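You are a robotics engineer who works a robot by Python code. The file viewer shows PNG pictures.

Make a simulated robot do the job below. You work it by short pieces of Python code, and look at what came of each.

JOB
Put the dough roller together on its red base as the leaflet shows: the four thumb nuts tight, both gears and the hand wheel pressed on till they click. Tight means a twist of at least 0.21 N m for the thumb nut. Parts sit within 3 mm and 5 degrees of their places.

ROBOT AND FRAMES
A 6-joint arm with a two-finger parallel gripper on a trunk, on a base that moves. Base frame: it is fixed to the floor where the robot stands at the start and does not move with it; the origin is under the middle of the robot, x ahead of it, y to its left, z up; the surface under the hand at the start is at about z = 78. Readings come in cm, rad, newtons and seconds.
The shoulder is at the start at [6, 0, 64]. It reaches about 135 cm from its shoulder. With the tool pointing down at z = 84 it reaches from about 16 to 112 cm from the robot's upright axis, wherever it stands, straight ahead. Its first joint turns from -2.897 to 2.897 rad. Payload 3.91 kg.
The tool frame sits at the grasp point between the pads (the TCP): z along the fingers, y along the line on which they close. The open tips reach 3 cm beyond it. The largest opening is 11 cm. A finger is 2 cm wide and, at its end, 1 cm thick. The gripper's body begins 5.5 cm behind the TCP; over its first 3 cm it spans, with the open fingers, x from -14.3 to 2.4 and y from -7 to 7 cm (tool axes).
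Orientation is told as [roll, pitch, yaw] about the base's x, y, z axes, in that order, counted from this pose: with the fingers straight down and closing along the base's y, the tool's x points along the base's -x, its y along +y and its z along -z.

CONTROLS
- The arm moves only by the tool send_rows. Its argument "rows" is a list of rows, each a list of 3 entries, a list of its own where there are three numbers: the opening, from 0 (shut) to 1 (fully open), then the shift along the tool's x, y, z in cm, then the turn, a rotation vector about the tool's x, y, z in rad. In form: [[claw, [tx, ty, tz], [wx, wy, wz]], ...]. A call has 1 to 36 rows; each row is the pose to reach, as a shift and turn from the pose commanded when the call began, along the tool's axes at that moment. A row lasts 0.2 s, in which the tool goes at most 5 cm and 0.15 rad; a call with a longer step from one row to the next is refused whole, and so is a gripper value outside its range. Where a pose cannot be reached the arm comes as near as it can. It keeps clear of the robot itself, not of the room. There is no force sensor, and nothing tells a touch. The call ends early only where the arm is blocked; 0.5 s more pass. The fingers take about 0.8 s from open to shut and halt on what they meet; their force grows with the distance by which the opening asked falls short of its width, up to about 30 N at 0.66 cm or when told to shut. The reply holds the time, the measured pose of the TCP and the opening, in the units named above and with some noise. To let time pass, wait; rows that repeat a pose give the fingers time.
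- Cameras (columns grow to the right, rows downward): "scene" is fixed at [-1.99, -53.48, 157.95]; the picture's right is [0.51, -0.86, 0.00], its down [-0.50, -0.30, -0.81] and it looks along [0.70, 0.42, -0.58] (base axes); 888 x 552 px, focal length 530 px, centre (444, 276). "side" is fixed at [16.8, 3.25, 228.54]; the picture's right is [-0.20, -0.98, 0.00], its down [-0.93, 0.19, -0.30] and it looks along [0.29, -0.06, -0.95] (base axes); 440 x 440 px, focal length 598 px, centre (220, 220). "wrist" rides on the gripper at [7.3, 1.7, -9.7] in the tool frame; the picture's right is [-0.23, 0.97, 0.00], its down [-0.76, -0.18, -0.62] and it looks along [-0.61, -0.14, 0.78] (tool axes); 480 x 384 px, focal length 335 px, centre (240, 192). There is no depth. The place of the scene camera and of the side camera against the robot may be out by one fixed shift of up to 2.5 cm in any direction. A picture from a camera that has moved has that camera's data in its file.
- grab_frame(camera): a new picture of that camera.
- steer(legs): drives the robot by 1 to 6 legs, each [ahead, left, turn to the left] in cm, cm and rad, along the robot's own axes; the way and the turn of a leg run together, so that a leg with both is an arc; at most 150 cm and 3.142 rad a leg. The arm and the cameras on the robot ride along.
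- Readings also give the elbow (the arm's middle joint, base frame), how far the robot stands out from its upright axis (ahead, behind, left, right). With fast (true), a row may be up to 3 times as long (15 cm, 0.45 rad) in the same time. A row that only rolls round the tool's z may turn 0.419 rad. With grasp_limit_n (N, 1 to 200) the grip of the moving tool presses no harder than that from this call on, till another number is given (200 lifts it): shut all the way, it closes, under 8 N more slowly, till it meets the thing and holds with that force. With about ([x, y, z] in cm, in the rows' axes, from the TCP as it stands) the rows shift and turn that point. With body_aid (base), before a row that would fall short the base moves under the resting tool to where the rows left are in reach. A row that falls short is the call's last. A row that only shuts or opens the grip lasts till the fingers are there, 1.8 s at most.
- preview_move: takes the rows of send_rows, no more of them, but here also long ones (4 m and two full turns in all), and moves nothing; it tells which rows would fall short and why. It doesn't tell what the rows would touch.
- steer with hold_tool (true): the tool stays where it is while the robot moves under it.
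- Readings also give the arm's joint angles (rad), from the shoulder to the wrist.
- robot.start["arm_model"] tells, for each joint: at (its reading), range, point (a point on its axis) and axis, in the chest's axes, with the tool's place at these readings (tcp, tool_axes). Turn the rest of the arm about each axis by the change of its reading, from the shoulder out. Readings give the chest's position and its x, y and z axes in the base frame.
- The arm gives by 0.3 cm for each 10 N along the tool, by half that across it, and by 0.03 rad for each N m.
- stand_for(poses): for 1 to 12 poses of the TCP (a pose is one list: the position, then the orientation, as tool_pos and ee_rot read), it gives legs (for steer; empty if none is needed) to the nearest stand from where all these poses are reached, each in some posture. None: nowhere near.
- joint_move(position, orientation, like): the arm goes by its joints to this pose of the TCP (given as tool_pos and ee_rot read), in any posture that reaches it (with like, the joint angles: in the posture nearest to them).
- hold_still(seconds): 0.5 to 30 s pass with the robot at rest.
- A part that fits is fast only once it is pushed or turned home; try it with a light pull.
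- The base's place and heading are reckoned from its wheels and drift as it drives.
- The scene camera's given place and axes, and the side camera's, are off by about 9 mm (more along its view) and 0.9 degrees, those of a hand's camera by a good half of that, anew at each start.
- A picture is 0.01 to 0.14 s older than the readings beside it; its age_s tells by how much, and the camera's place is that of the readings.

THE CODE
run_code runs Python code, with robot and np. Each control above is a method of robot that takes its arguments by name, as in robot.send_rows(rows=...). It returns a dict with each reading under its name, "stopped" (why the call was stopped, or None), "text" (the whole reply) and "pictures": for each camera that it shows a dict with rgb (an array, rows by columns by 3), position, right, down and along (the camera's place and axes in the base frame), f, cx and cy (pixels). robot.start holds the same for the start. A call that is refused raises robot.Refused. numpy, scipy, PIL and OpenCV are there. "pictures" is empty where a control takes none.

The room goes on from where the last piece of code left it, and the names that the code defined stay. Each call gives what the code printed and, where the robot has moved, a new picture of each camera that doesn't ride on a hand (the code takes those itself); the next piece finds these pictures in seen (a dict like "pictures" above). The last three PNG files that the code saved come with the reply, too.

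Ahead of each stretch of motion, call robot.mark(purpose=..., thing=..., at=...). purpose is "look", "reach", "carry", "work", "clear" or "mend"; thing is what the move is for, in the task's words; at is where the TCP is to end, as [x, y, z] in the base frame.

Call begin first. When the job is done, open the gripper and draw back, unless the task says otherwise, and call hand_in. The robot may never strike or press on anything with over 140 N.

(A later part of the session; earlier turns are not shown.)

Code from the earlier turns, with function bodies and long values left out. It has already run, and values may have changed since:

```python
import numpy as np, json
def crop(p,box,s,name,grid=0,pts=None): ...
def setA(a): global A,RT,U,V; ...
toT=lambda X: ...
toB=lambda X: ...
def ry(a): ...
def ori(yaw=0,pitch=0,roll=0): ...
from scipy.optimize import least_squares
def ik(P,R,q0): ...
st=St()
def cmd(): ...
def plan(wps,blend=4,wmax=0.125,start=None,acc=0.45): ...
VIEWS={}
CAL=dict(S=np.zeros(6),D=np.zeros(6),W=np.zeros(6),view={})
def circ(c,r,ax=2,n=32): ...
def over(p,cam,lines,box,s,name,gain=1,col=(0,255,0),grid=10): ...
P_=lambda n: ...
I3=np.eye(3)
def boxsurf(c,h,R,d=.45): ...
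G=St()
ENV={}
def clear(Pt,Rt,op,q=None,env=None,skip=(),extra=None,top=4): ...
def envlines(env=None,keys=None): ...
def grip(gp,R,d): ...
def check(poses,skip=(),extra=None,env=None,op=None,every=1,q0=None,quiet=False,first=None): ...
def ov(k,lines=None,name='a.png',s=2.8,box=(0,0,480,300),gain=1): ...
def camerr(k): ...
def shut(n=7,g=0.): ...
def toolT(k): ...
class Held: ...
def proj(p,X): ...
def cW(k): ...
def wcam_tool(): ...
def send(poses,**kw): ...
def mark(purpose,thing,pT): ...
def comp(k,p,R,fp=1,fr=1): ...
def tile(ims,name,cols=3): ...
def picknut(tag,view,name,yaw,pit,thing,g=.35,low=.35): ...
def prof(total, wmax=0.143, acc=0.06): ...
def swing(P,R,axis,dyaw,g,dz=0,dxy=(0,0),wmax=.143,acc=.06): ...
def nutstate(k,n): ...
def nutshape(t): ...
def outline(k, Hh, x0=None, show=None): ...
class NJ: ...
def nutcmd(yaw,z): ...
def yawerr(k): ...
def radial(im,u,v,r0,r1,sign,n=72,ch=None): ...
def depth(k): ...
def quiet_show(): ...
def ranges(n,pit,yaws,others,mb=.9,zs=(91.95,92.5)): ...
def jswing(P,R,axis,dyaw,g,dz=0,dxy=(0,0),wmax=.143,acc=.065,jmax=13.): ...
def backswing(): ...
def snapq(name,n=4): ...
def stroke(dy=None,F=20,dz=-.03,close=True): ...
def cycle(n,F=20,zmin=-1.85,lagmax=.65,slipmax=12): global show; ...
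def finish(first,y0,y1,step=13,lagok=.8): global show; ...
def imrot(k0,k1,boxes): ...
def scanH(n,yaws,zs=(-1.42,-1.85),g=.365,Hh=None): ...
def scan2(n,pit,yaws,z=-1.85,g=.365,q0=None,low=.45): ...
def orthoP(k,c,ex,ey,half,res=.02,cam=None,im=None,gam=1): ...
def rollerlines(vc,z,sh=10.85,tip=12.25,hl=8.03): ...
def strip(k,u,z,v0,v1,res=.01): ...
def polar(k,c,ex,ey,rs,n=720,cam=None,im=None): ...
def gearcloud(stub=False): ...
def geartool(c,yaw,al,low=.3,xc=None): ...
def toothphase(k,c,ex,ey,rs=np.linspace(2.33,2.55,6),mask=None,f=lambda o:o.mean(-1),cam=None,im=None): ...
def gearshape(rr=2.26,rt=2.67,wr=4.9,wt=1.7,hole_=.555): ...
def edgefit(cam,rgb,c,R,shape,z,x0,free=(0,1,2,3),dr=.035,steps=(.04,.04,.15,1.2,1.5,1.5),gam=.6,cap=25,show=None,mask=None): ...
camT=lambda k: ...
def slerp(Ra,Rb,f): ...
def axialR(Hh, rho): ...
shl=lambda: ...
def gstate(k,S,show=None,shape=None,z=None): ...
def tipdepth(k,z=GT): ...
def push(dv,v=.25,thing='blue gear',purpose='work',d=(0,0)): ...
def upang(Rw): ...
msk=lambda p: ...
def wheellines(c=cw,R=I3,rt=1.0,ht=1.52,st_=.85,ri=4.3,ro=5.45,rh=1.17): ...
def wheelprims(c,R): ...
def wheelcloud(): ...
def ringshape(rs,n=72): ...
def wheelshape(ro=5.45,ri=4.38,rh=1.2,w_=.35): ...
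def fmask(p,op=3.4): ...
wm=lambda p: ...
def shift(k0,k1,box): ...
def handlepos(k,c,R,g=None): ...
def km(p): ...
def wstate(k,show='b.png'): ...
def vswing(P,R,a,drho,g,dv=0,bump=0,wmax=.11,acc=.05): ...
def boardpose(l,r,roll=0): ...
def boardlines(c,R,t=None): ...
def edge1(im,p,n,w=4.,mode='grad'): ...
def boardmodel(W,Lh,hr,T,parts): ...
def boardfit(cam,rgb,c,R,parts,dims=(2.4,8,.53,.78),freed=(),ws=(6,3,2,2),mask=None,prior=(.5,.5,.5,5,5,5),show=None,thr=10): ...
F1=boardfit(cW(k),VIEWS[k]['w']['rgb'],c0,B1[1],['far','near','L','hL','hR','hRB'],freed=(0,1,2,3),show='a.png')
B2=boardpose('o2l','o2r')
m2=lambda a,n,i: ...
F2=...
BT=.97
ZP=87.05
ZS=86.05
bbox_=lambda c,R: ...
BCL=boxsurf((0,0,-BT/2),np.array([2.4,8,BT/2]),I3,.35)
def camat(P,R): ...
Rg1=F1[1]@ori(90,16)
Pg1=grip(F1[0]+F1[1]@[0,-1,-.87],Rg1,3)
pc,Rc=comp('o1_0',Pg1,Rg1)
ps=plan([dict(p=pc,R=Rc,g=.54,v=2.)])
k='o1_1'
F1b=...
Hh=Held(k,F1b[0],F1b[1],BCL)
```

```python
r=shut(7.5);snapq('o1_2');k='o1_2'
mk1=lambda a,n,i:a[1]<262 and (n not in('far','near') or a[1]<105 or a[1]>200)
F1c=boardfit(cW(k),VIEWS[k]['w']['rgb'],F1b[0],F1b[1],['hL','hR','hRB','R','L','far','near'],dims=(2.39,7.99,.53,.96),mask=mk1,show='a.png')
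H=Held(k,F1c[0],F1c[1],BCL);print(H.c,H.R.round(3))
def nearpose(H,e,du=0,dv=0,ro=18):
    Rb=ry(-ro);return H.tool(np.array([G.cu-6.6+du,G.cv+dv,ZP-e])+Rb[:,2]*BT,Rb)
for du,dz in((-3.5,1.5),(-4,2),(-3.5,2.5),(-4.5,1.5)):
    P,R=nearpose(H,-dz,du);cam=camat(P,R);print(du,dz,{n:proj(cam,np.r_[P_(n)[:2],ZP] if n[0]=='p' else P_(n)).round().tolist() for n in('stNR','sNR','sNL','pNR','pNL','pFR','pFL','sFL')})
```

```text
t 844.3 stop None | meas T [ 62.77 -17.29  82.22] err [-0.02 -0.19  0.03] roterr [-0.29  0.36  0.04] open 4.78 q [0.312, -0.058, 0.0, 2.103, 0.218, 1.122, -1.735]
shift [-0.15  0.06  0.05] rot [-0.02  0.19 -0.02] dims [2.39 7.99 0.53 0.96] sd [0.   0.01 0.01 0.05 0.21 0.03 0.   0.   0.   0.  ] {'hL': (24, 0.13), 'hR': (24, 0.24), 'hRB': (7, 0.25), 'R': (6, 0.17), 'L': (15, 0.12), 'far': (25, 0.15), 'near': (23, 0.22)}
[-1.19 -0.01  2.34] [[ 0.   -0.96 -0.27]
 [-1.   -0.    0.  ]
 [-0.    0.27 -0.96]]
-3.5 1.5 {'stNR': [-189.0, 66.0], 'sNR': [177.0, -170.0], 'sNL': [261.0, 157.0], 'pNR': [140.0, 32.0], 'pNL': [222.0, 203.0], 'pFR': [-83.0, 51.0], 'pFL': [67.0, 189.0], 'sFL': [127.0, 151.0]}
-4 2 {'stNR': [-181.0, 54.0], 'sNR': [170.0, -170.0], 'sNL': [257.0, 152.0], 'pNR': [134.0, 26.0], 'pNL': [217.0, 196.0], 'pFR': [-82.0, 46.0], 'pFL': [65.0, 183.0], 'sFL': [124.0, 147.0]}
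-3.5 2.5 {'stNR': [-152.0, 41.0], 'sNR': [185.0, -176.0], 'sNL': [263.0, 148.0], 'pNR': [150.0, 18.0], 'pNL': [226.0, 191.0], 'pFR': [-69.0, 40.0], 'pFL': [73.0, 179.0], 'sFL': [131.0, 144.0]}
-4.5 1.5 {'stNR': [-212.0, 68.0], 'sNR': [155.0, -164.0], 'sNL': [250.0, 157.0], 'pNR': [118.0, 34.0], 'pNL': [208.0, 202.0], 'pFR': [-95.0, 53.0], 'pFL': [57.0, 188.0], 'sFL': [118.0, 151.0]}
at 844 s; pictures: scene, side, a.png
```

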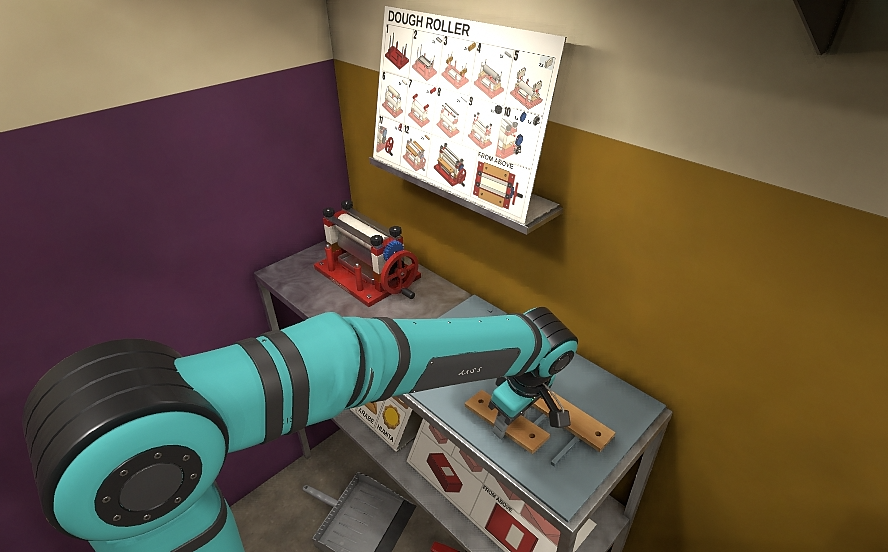

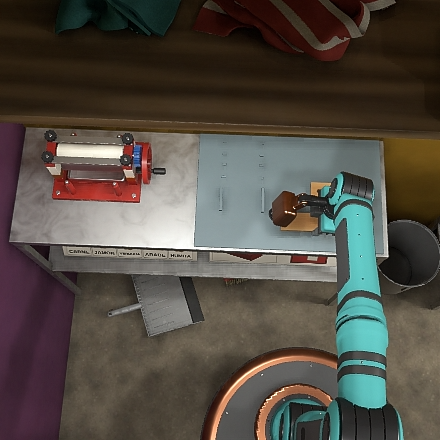

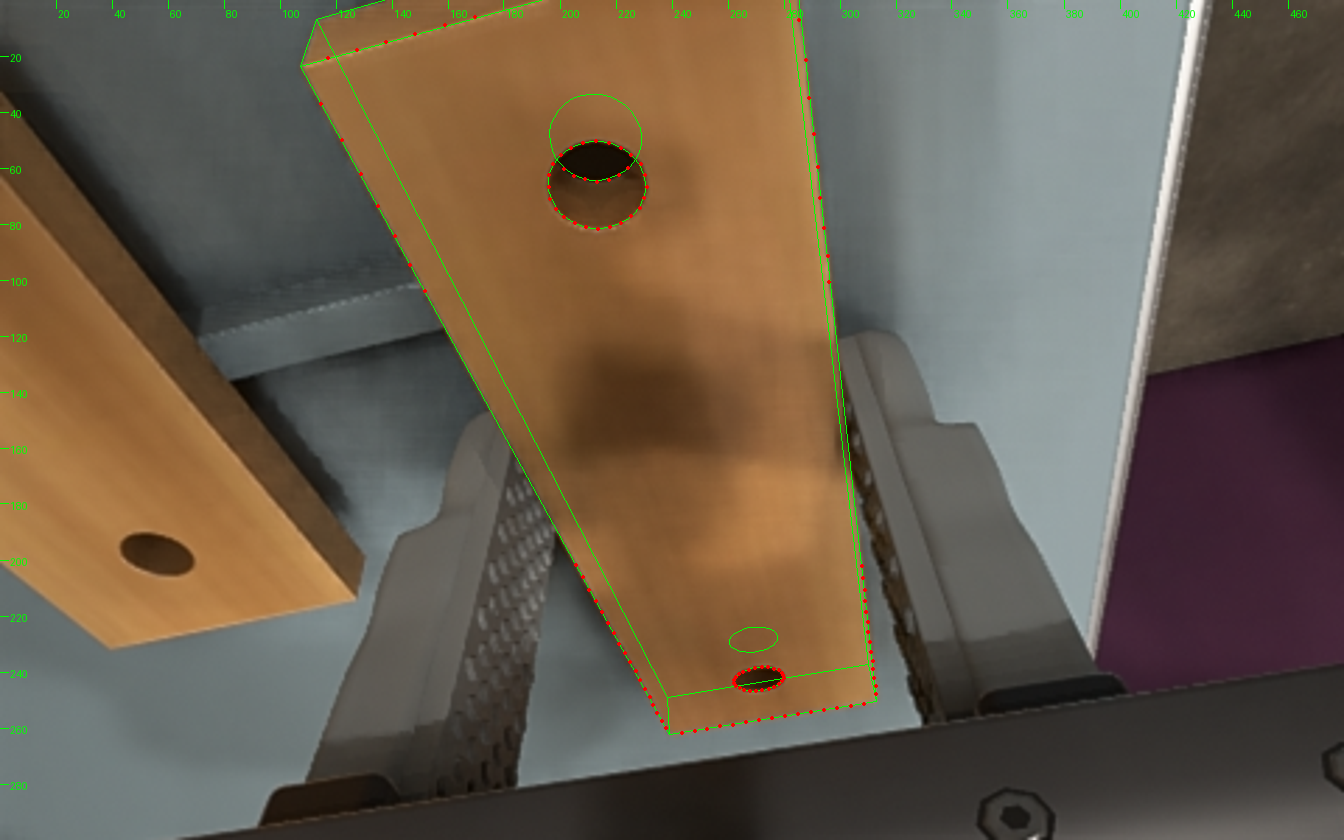

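```python
for du,dv,dz in((-4.5,0,.4),(-4.5,-1.5,.4),(-4.5,-2.5,.4),(-4,-2.5,.5),(-4,-3.5,.5)):
    P,R=nearpose(H,-dz,du,dv);cam=camat(P,R);print(du,dv,dz,{n:proj(cam,np.r_[P_(n)[:2],ZP] if n[0]=='p' else P_(n)).round().tolist() for n in('stNR','sNR','sNL','pNR','pNL','pFR','pFL','sFL')})
PL,RL=nearpose(H,-.5,-4.3,-2.5)
p,R=cmd()
ps=[(p,R,0.)]+plan([dict(p=p+[0,.3,3.5],v=2.5),dict(p=np.array([62.8,-8,89.5]),R=slerp(R,RL,.25)),dict(p=PL+[-.8,-10,.3],R=RL),dict(p=PL,v=3)])
q=check(ps,skip=('board1',),extra=H.cloud,op=4.8)
```

```text
-4.5 0 0.4 {'stNR': [-259.0, 99.0], 'sNR': [144.0, -156.0], 'sNL': [247.0, 166.0], 'pNR': [105.0, 51.0], 'pNL': [203.0, 216.0], 'pFR': [-112.0, 66.0], 'pFL': [50.0, 199.0], 'sFL': [114.0, 159.0]}
-4.5 -1.5 0.4 {'stNR': [-177.0, 146.0], 'sNR': [160.0, -107.0], 'sNL': [251.0, 177.0], 'pNR': [125.0, 84.0], 'pNL': [210.0, 227.0], 'pFR': [-83.0, 90.0], 'pFL': [62.0, 209.0], 'sFL': [121.0, 169.0]}
-4.5 -2.5 0.4 {'stNR': [-133.0, 170.0], 'sNR': [169.0, -79.0], 'sNL': [253.0, 183.0], 'pNR': [136.0, 103.0], 'pNL': [214.0, 234.0], 'pFR': [-65.0, 105.0], 'pFL': [70.0, 216.0], 'sFL': [126.0, 174.0]}
-4 -2.5 0.5 {'stNR': [-120.0, 168.0], 'sNR': [180.0, -82.0], 'sNL': [258.0, 183.0], 'pNR': [147.0, 101.0], 'pNL': [221.0, 233.0], 'pFR': [-58.0, 104.0], 'pFL': [75.0, 215.0], 'sFL': [130.0, 174.0]}
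-4 -3.5 0.5 {'stNR': [-84.0, 189.0], 'sNR': [188.0, -56.0], 'sNL': [260.0, 189.0], 'pNR': [157.0, 119.0], 'pNL': [225.0, 240.0], 'pFR': [-42.0, 117.0], 'pFL': [82.0, 221.0], 'sFL': [135.0, 180.0]}
18 rows; q end [-33.   9.   0. 100.  -2.  48. -46.] max step [4. 2. 0. 2. 2. 2. 4.] 
   [(-0.22, 'rails', 'held', 0), (-0.09, 'mat', 'held', 0), (0.59, 'table', 'held', 0), (1.55, 'pins', 'tip', 16), (2.35, 'pegs', 'tip', 16), (2.54, 'board2', 'tip', 0), (3.52, 'wheelB', 'tip', 14), (3.59, 'trails', 'held', 3), (3.91, 'whiteR', 'tip', 15)]
at 844 s; pictures: none, as the robot has not moved
```

```python
PL,RL=nearpose(H,-.5,-4.6,-2.3)
ps=[(p,R,0.)]+plan([dict(p=p+[0,.3,3.5],v=2.5),dict(p=np.array([62.8,-8,89.5]),R=slerp(R,RL,.25)),dict(p=PL+[-.6,-10,.3],R=RL),dict(p=PL,v=3)])
mark('carry','wooden board',nearpose(H,.5)[0])
r=send(ps,grasp_limit_n=200);ENV.pop('board1',None)
snapq('o1_3',6);k='o1_3';camerr(k)
cb,Rb=H.world(k)
F=boardfit(cW(k),VIEWS[k]['w']['rgb'],cb,Rb,['hL','hR','hRB','R','L','far','near'],dims=(2.39,7.99,.53,.96),mask=mk1,show='b.png')
def pinlines(names=('NR','NL','FR','FL')):
    L=[]
    for n in names:
        c=np.array([G.cu+(6.6 if n[0]=='F' else -6.6),G.cv+(6 if n[1]=='L' else -6),0])
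        L+=[circ(c+[0,0,ZP],.3),circ(c+[0,0,ZP-.2],.44),circ(c+[0,0,ZS],.44),circ(c+[0,0,ZS],.75)]
    return [toB(l) for l in L]
ov(k,pinlines()+envlines(keys=['tieN','plate','whiteL']),'a.png')
```

```text
t 848.9 stop None | meas T [63.44 36.77 90.29] err [-0.07  0.03 -0.02] roterr [-0.16  0.39  0.35] open 4.71 q [-0.574, 0.145, 0.0, 1.74, -0.026, 0.848, -0.81]
o1_3 cam-cmd [-0.27  0.03 -0.13] [-0.15  0.3   0.58]
shift [ 0. -0.  0.] rot [ 0.05 -0.31  0.03] dims [2.39 7.99 0.53 0.96] sd [0.   0.01 0.01 0.05 0.21 0.03 0.   0.   0.   0.  ] {'hL': (24, 0.23), 'hR': (24, 0.15), 'hRB': (7, 0.32), 'R': (6, 0.16), 'L': (15, 0.12), 'far': (25, 0.11), 'near': (23, 0.17)}
at 849 s; pictures: scene, side, b.png, a.png
```

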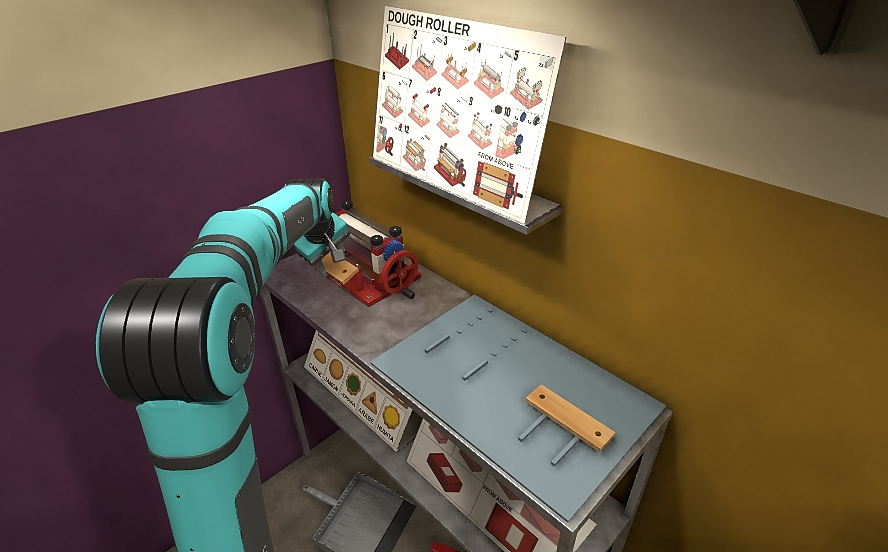

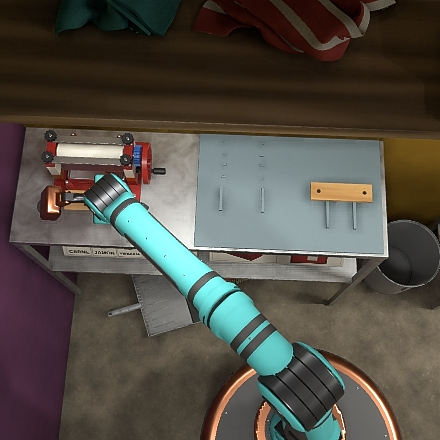

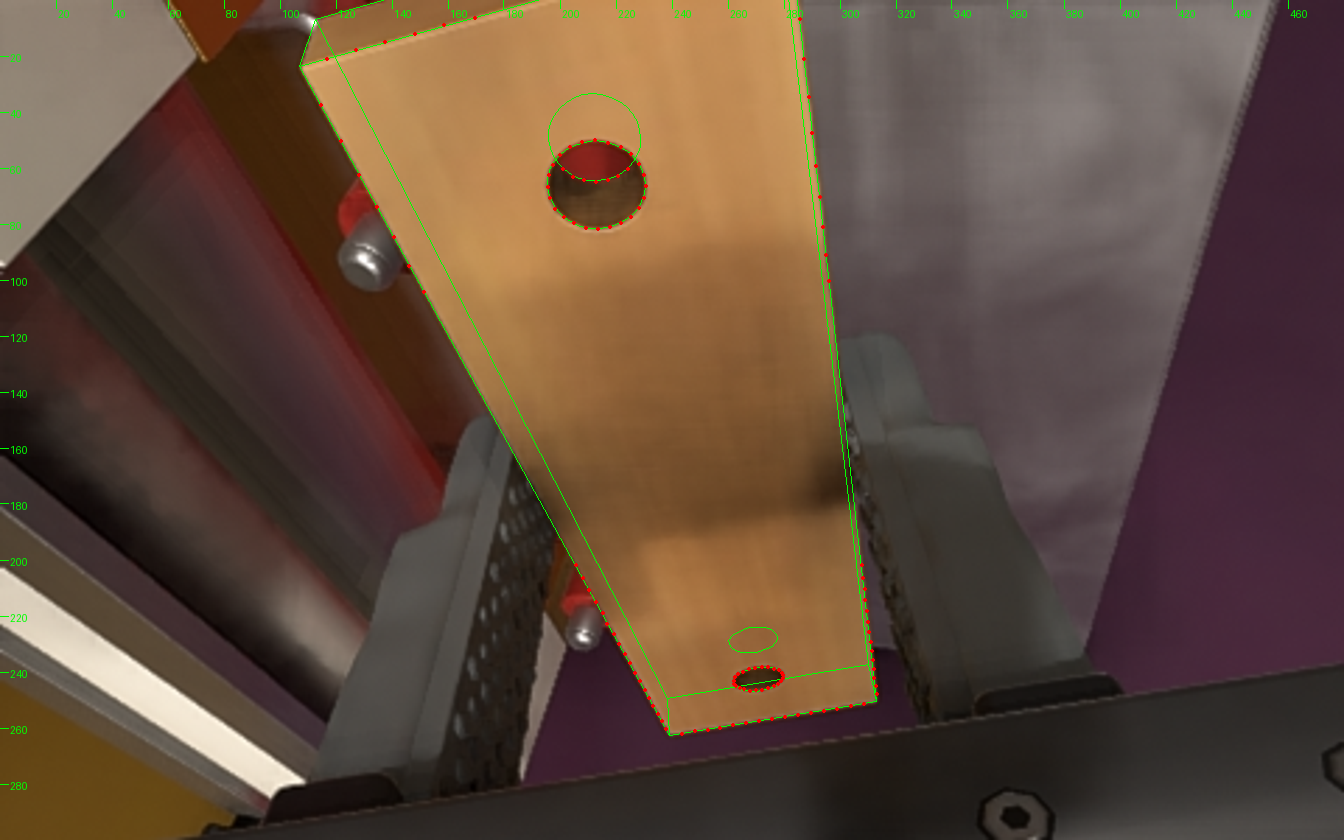

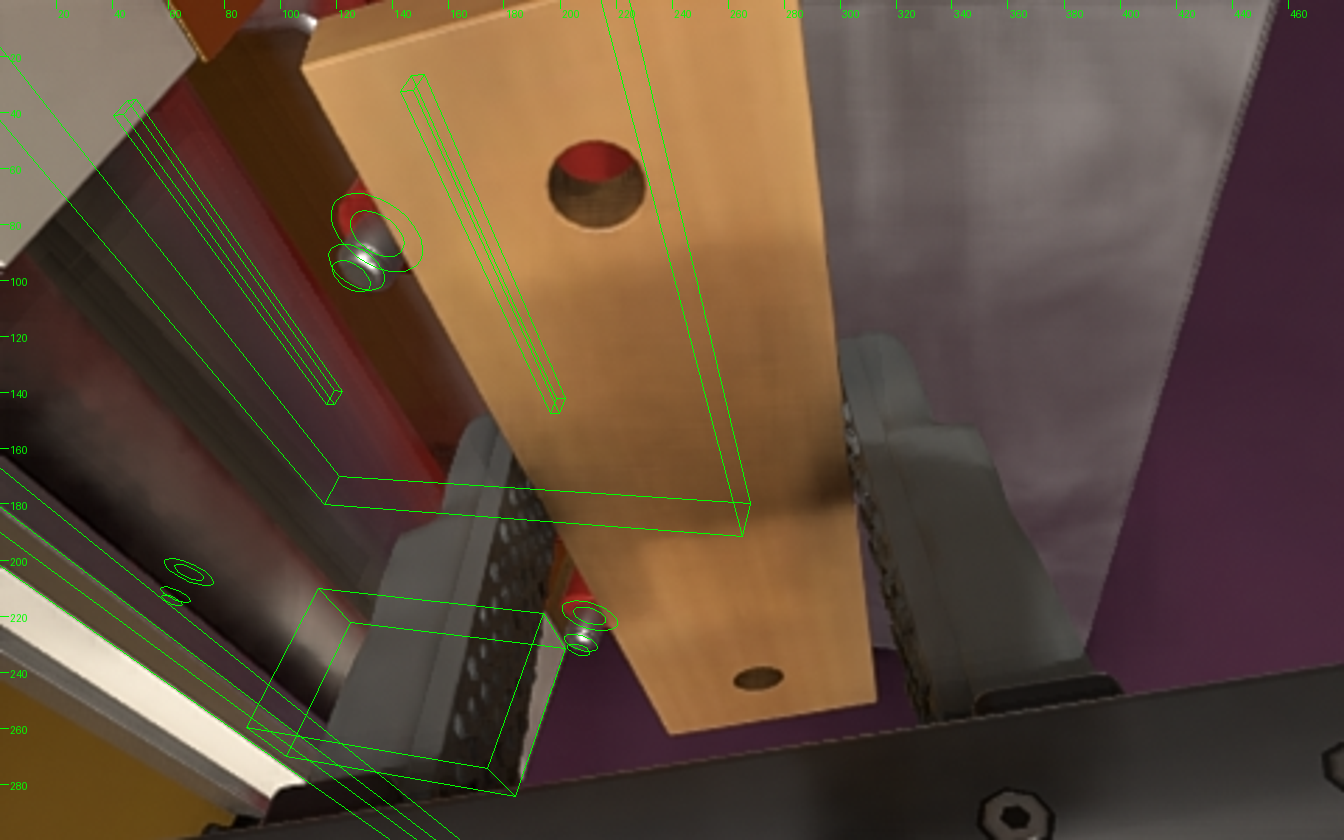

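```python
snapq('o1_3b',16);k='o1_3b'
w=VIEWS[k]['w']
a=over(w,cW(k),[],(110,58,160,108),16,'a.png',1.3,grid=5);b=over(w,cW(k),[],(190,200,226,236),16*50/36,'b.png',1.3,grid=5)
a2=over(w,cW(k),pinlines(),(110,58,160,108),16,'a.png',1.3,grid=5);b2=over(w,cW(k),pinlines(),(190,200,226,236),16*50/36,'b.png',1.3,grid=5)
tile([a,b.resize(a.size),a2,b2.resize(a.size)],'a.png',2)
import os;os.remove('b.png');camerr(k);camerr('o1_3')
```

```text
o1_3b cam-cmd [-0.27  0.03 -0.13] [-0.15  0.3   0.58]
o1_3 cam-cmd [-0.27  0.03 -0.13] [-0.15  0.3   0.58]
at 849 s; pictures: a.png
```

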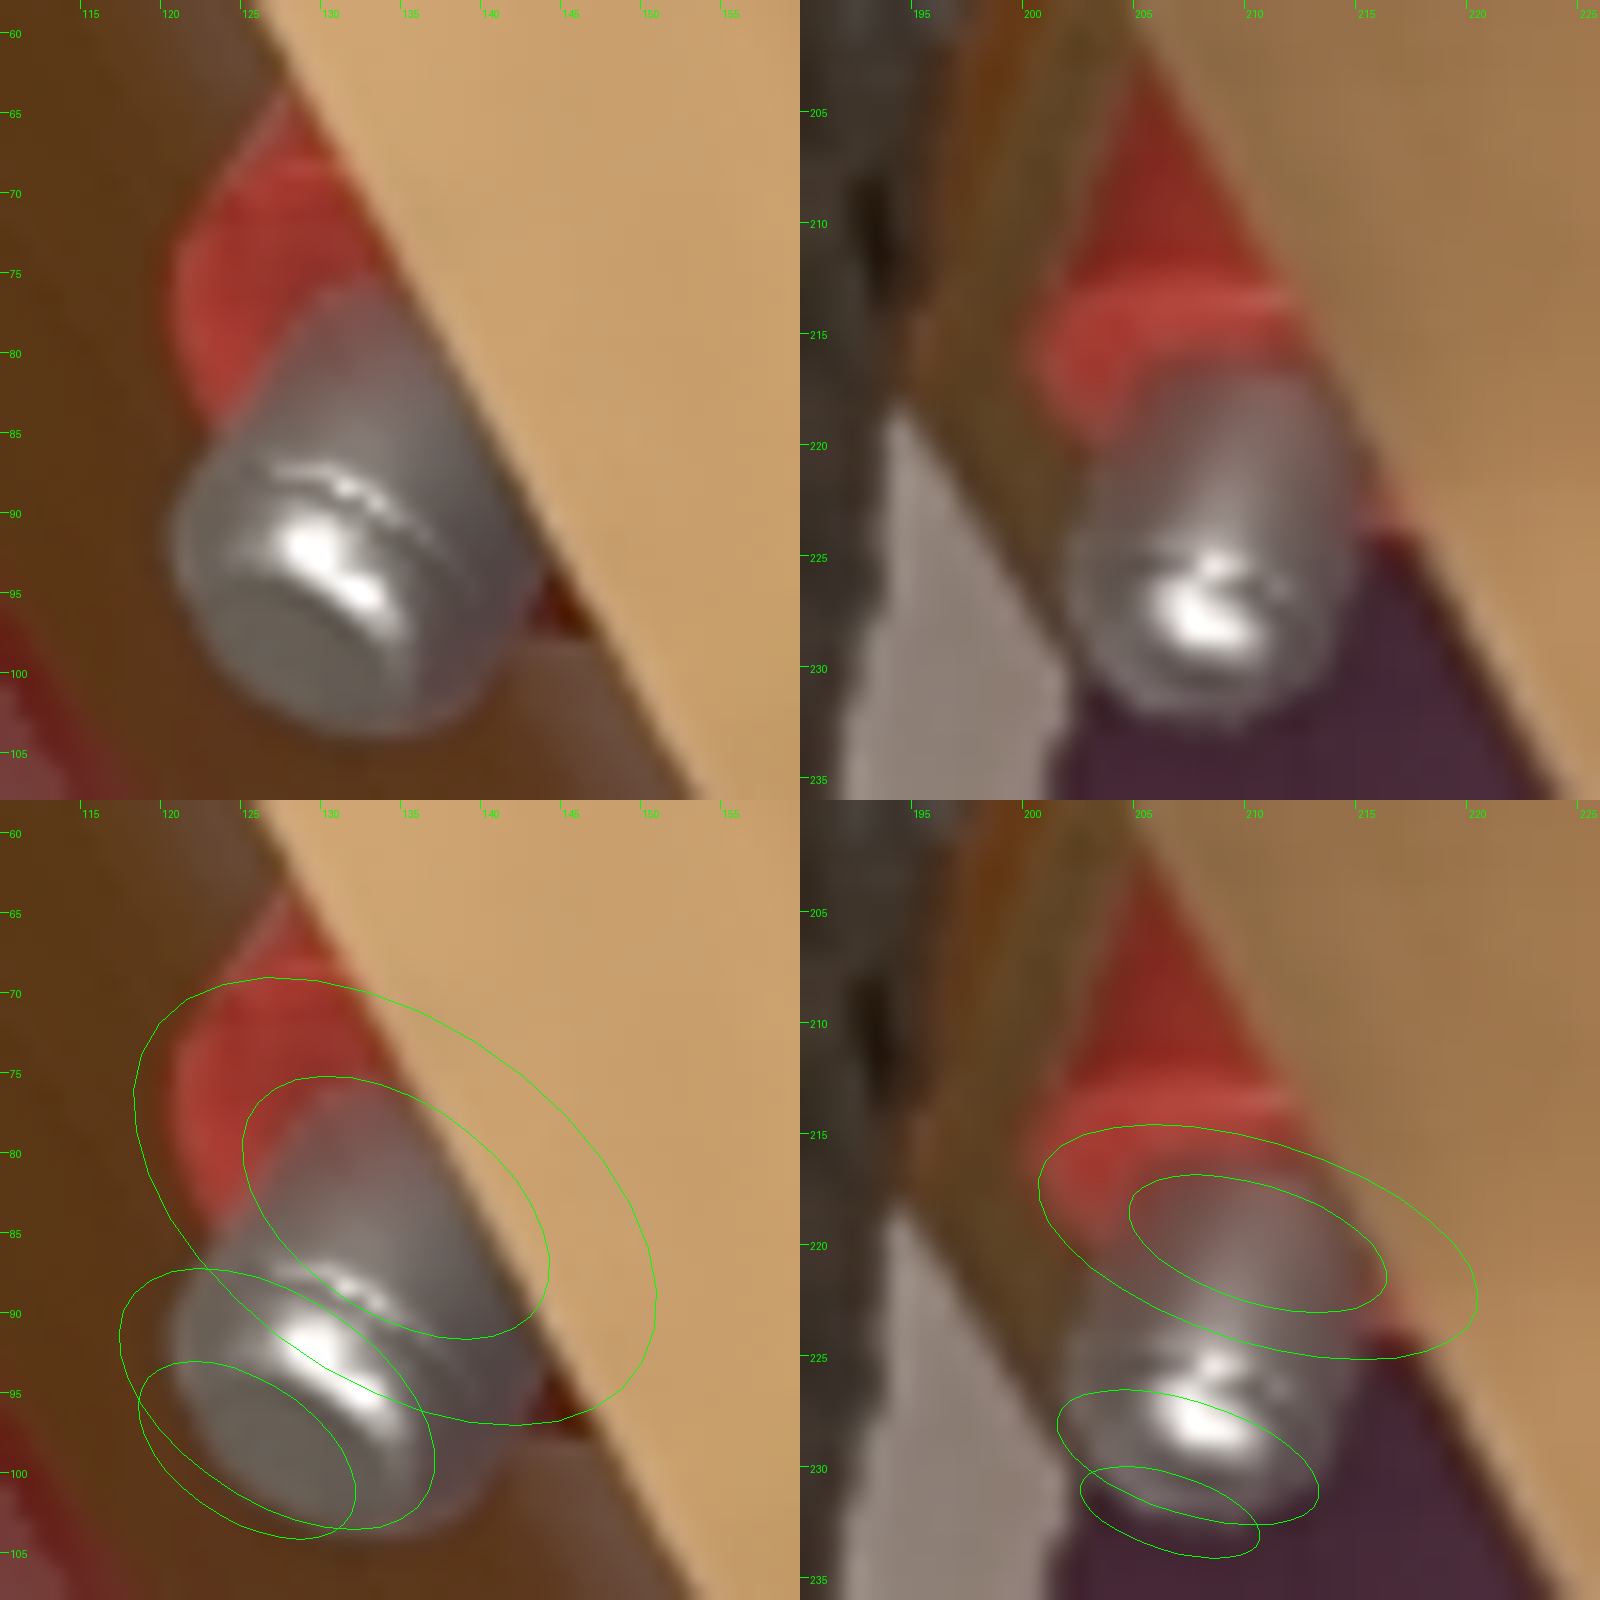

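```python
def d2poly(p,Q):
    a=Q[:-1];b=Q[1:];t=np.clip(((p-a)*(b-a)).sum(1)/((b-a)**2).sum(1),0,1);d=np.linalg.norm(a+t[:,None]*(b-a)-p,axis=1);i=d.argmin()
    return d[i]*np.sign(np.cross(b[i]-a[i],p-a[i]))
def sil(cam,c,r,z0,z1,side):
    o=toT(cam['position']);d=np.r_[c[:2]-o[:2]];D=np.linalg.norm(d);a=np.arccos(r/D)*side;e=-d/D;n=np.array([e[0]*np.cos(a)-e[1]*np.sin(a),e[0]*np.sin(a)+e[1]*np.cos(a)])
    return np.array([np.r_[c[:2]+r*n,z] for z in np.linspace(z0,z1,5)])
obsP={'NR':dict(top=[(122.2,96),(134.6,101.3),(127,94.2),(131,96.2),(133.5,99),(125,101.5),(130,103.7)],
 ring=[(120.5,92),(122,87.8),(127,87.2),(131.5,88.2),(134,89.6),(137,91.8),(139.5,95),(141.2,100),(138.5,102.8),(135,104)],
 side=[(124,85),(128,78.8),(142,98.5),(144,93.7)],base=[(129.5,77),(133,75.7)],post=[(120.6,77),(121.2,73),(124,69.5),(128,68),(122.5,83),(144,98.2)],pside=[(126,66.3),(123,70)]),
 'NL':dict(top=[(205,231.9),(208,232.6),(210.5,232.3)],ring=[(202,226),(213.6,229.3),(208.5,225.3),(211.5,226.3)],side=[(203.3,220.7),(202.3,223.5),(215.2,224.5),(214.5,227)],base=[(206,216.5),(209,216),(212,216.7)],post=[(200.4,216),(202,219.3),(203,213.4),(207,212.3),(216,224)],pside=[(202.6,209),(204.3,204.5)])}
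def pinfit(k,obsP,x0=None,fixgeo=None,sp=.25,sr=.2):
    def geo(x,n):
        r,rt,hc,h,rp=x[6:11];c=np.array([G.cu+(6.6 if n[0]=='F' else -6.6),G.cv+(6 if n[1]=='L' else -6),ZS]);cam=cW(k)
        return dict(top=[circ(c+[0,0,h],rt,n=64)],ring=[circ(c+[0,0,h-hc],r,n=64)],base=[circ(c,r,n=64)],post=[circ(c,rp,n=64)],side=[sil(cam,c,r,ZS-.5,ZS+1.5,s) for s in(-1,1)],pside=[sil(cam,c,rp,ZS-6,ZS+.5,s) for s in(-1,1)])
    g0=np.array(fixgeo if fixgeo is not None else [.5,.3,.25,1,.75])
    def f(x):
        CAL['view'][k]=x[:6];cam=cW(k);o=[]
        for n,d in obsP.items():
            g=geo(x,n)
            for m,pts in d.items():
                Q=[proj(cam,toB(l)) for l in g[m]]
                for p in pts: o.append(min((d2poly(np.array(p,float),q) for q in Q),key=abs)/.45)
        return np.r_[o,x[:3]/sp,x[3:6]/sr,(x[6:]-g0)/(.2 if fixgeo is None else .002)]
    s=least_squares(f,np.r_[np.zeros(6) if x0 is None else x0,g0],loss='soft_l1');f(s.x);sd=np.sqrt(np.diag(np.linalg.inv(s.jac.T@s.jac)))
    print('view',s.x[:6].round(2),'r,rt,hc,h,rp',s.x[6:].round(3).tolist(),'sd',sd.round(2),'rms px',(np.sqrt(np.mean(s.fun[:-11]**2))*.45).round(2))
    return [toB(l) for n in obsP for m,v in geo(s.x,n).items() for l in v],s.x
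L,xg=pinfit(k,obsP);camerr(k)
a2=over(w,cW(k),L,(110,58,160,108),16,'a.png',1.3,grid=5);b2=over(w,cW(k),L,(190,200,226,236),16*50/36,'a.png',1.3,grid=5)
tile([a2,b2.resize(a2.size)],'a.png',2)
ov(k,envlines(keys=['tieN','whiteL','whiteR','brassR','redL']),'b.png')
```

```text
view [-0.06  0.07 -0.31  0.02  0.14 -0.24] r,rt,hc,h,rp [0.455, 0.276, 0.247, 1.032, 0.812] sd [0.08 0.08 0.06 0.18 0.2  0.25 0.01 0.01 0.02 0.02 0.01] rms px 0.28
o1_3b cam-cmd [-0.34 -0.19  0.09] [-0.25  0.2   0.81]
at 849 s; pictures: a.png, b.png
```

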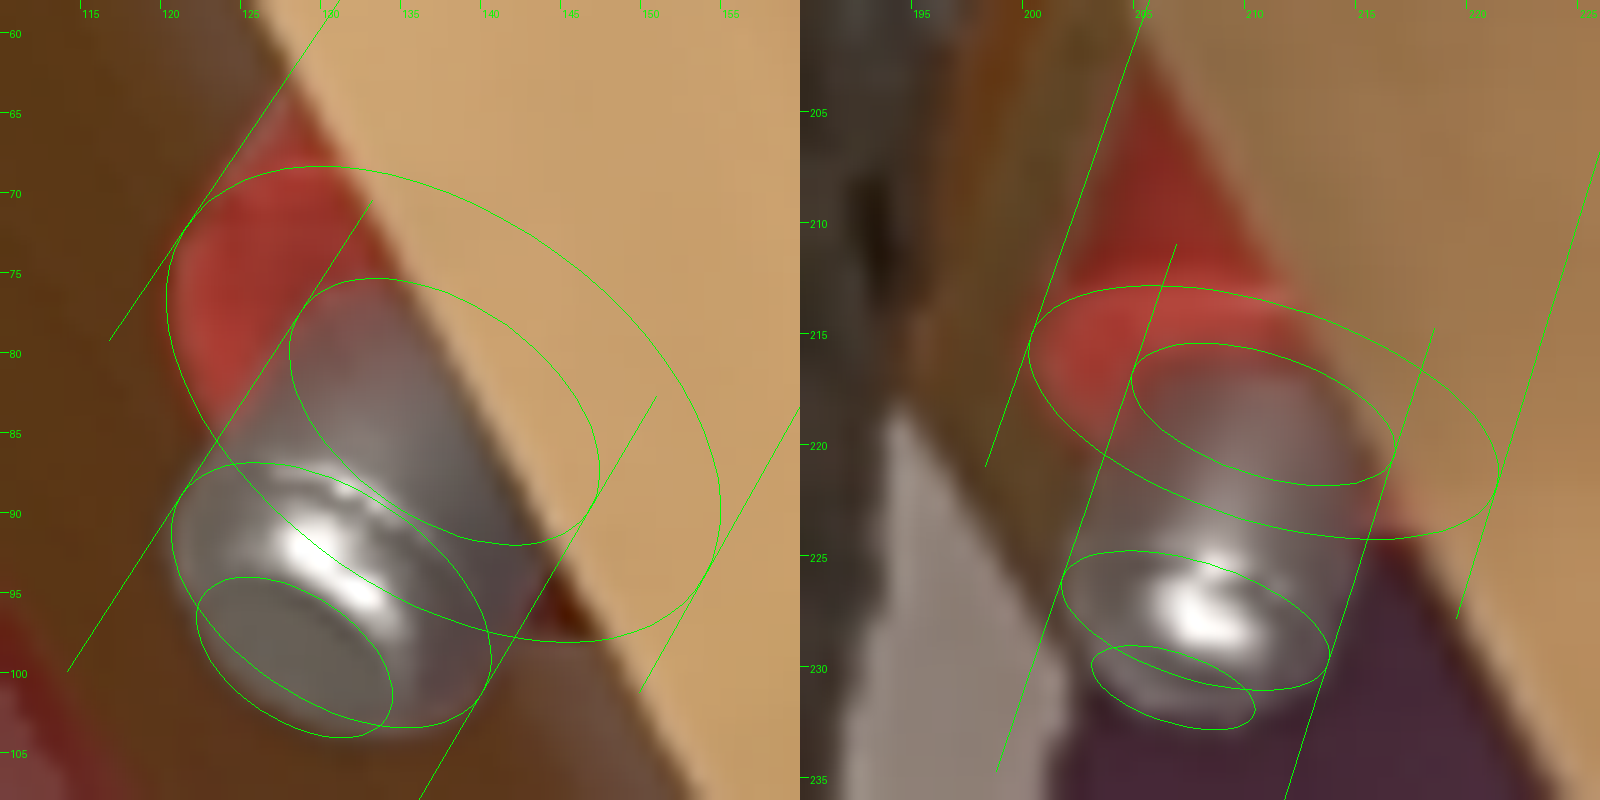

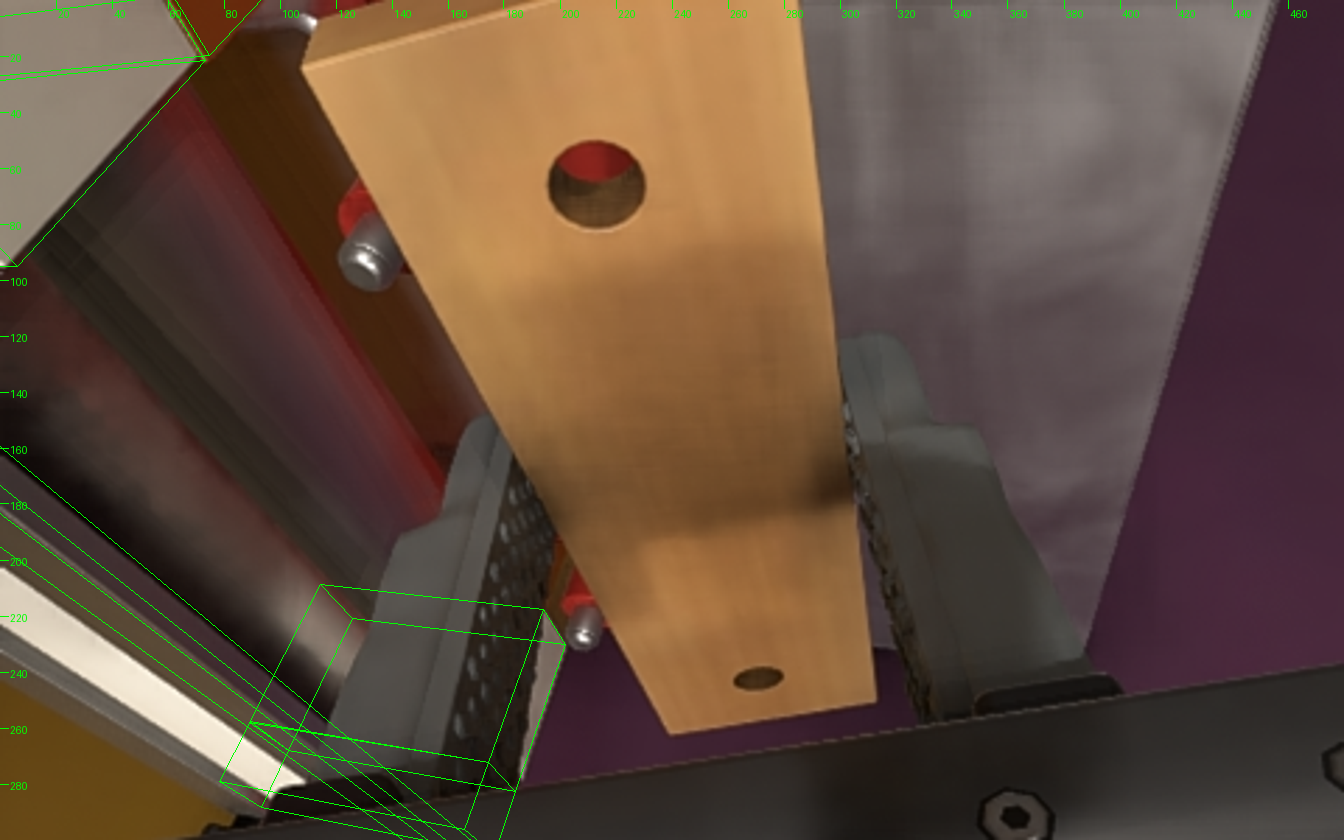

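```python
ZS=85.88;ZP=86.9;PG=[.452,.275,.25,1.02,.81]
L,xg=pinfit(k,obsP,fixgeo=PG,sp=.15,sr=.18);camerr(k)
ENV['pegs']=[('c',np.array([G.cu+a*6.6,G.cv+b*6,(79.4+ZS)/2]),np.array([.8,(ZS-79.4)/2]),I3) for a in(-1,1) for b in(-1,1)]
ENV['pins']=[('c',np.array([G.cu+a*6.6,G.cv+b*6,(ZP+ZS)/2]),np.array([.45,(ZP-ZS)/2]),I3) for a in(-1,1) for b in(-1,1)]
def pinlines(names=('NR','NL','FR','FL')):
    L=[]
    for n in names:
        c=np.array([G.cu+(6.6 if n[0]=='F' else -6.6),G.cv+(6 if n[1]=='L' else -6),0])
        L+=[circ(c+[0,0,ZP],.275),circ(c+[0,0,ZP-.25],.45),circ(c+[0,0,ZS],.45),circ(c+[0,0,ZS],.8)]
    return [toB(l) for l in L]
cb,Rb=H.world(k)
F=boardfit(cW(k),VIEWS[k]['w']['rgb'],cb,Rb,['hL','hR','hRB','R','L','far','near'],dims=(2.39,7.99,.53,.96),mask=mk1,freed=(0,1,2,3),prior=(.5,.5,.5,5,.3,5))
H=Held(k,F[0],F[1],BCL);print(H.c,H.R.round(4))
ov(k,pinlines(('NR','NL'))+envlines(keys=['tieN','whiteL','whiteR','brassR','redL']),'b.png')
def holeerr(k,H,su=-1):
    c,R=H.world(k);o=[]
    for s in(-1,1): o.append(c+R@[0,6*s,-BT]-[G.cu+6.6*su,G.cv+6*s,ZP])
    print('underside hole centre - pin top: right',o[0].round(2),'left',o[1].round(2),'roll',np.degrees(np.arcsin(R[2,0])).round(1));return o
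holeerr(k,H)
Ph,Rh=nearpose(H,-.4,ro=17.5);print(clear(Ph,Rh,4.75,st.q,extra=H.cloud,top=5))
pc,Rc=comp(k,Ph,Rh);p,R=cmd();print(p,pc)
```

```text
view [-0.02 -0.08 -0.21  0.01  0.15 -0.21] r,rt,hc,h,rp [0.452, 0.275, 0.25, 1.02, 0.81] sd [0.06 0.06 0.05 0.14 0.16 0.21 0.   0.   0.   0.   0.  ] rms px 0.3
o1_3b cam-cmd [-0.34 -0.18 -0.09] [-0.23  0.23  0.81]
shift [ 0.01  0.03 -0.04] rot [ 0.19 -0.25  0.06] dims [2.4  8.01 0.54 0.95] sd [0.   0.02 0.02 0.09 0.21 0.03 0.01 0.01 0.   0.01] {'hL': (24, 0.21), 'hR': (24, 0.14), 'hRB': (7, 0.15), 'R': (6, 0.09), 'L': (15, 0.1), 'far': (25, 0.1), 'near': (23, 0.13)}
[-1.21 -0.02  2.38] [[-0.   -0.96 -0.27]
 [-1.   -0.    0.01]
 [-0.01  0.27 -0.96]]
underside hole centre - pin top: right [-4.85 -2.44  0.53] left [-5.05 -2.44  0.51] roll 18.0
[(0.23, 'tieN', 'fing'), (0.29, 'pins', 'held'), (0.51, 'whiteL', 'held'), (0.51, 'whiteR', 'held'), (1.04, 'redL', 'held')]
[63.5  36.74 90.31] [68.45 39.2  90.19]
at 849 s; pictures: b.png
```

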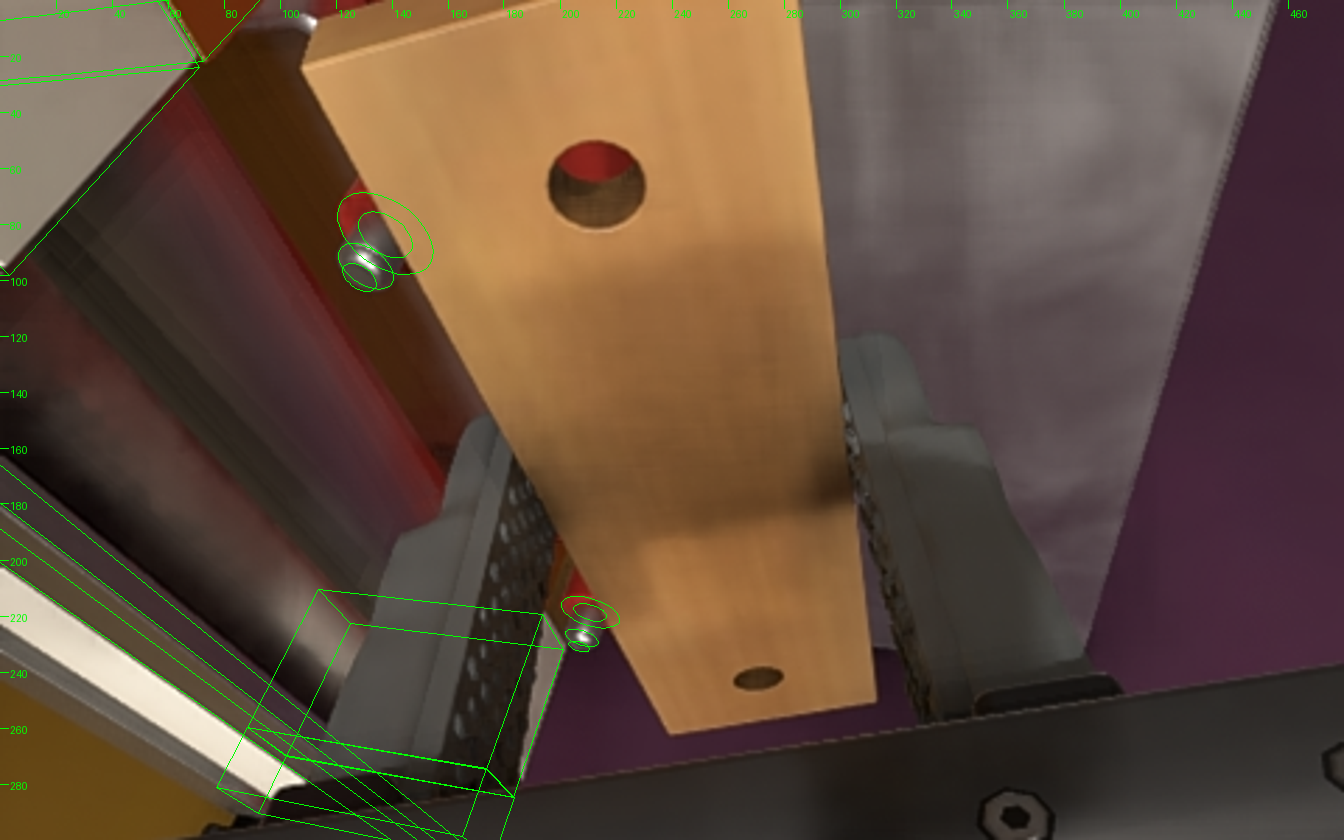

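```python
Ph,Rh=nearpose(H,-.4,du=-.05,ro=18);pc,Rc=comp(k,Ph,Rh)
ps=plan([dict(p=pc+[-1.6,-.1,.1],R=Rc,v=2.),dict(p=pc,v=.7)],blend=1.2)
print([x[0].round(2) for x in ps])
r=send(ps);snapq('o1_4',12);k='o1_4';camerr(k);holeerr(k,H)
ov(k,pinlines(('NR','NL'))+envlines(keys=['tieN','whiteL','whiteR','brassR','redL']),'b.png')
w=VIEWS[k]['w']
a=over(w,cW(k),[],(188,38,238,88),16,'a.png',1.6,grid=5);a2=over(w,cW(k),pinlines(),(188,38,238,88),16,'a.png',1.6,grid=5);tile([a,a2],'a.png',2)
```

```text
[array([64.17, 37.23, 90.3 ]), array([65.68, 38.31, 90.29]), array([66.99, 38.99, 90.26]), array([67.85, 39.16, 90.22]), array([68.38, 39.2 , 90.18])]
t 850.4 stop None | meas T [68.14 38.99 90.21] err [-0.23 -0.21  0.03] roterr [-0.03  0.11  0.17] open 4.71 q [-0.55, 0.227, 0.0, 1.637, -0.023, 0.866, -0.817]
o1_4 cam-cmd [-0.38 -0.07 -0.04] [-0.14  0.13  0.43]
underside hole centre - pin top: right [-0.12  0.11  0.45] left [-0.04  0.11  0.47] roll 18.1
at 850 s; pictures: scene, side, b.png, a.png
```

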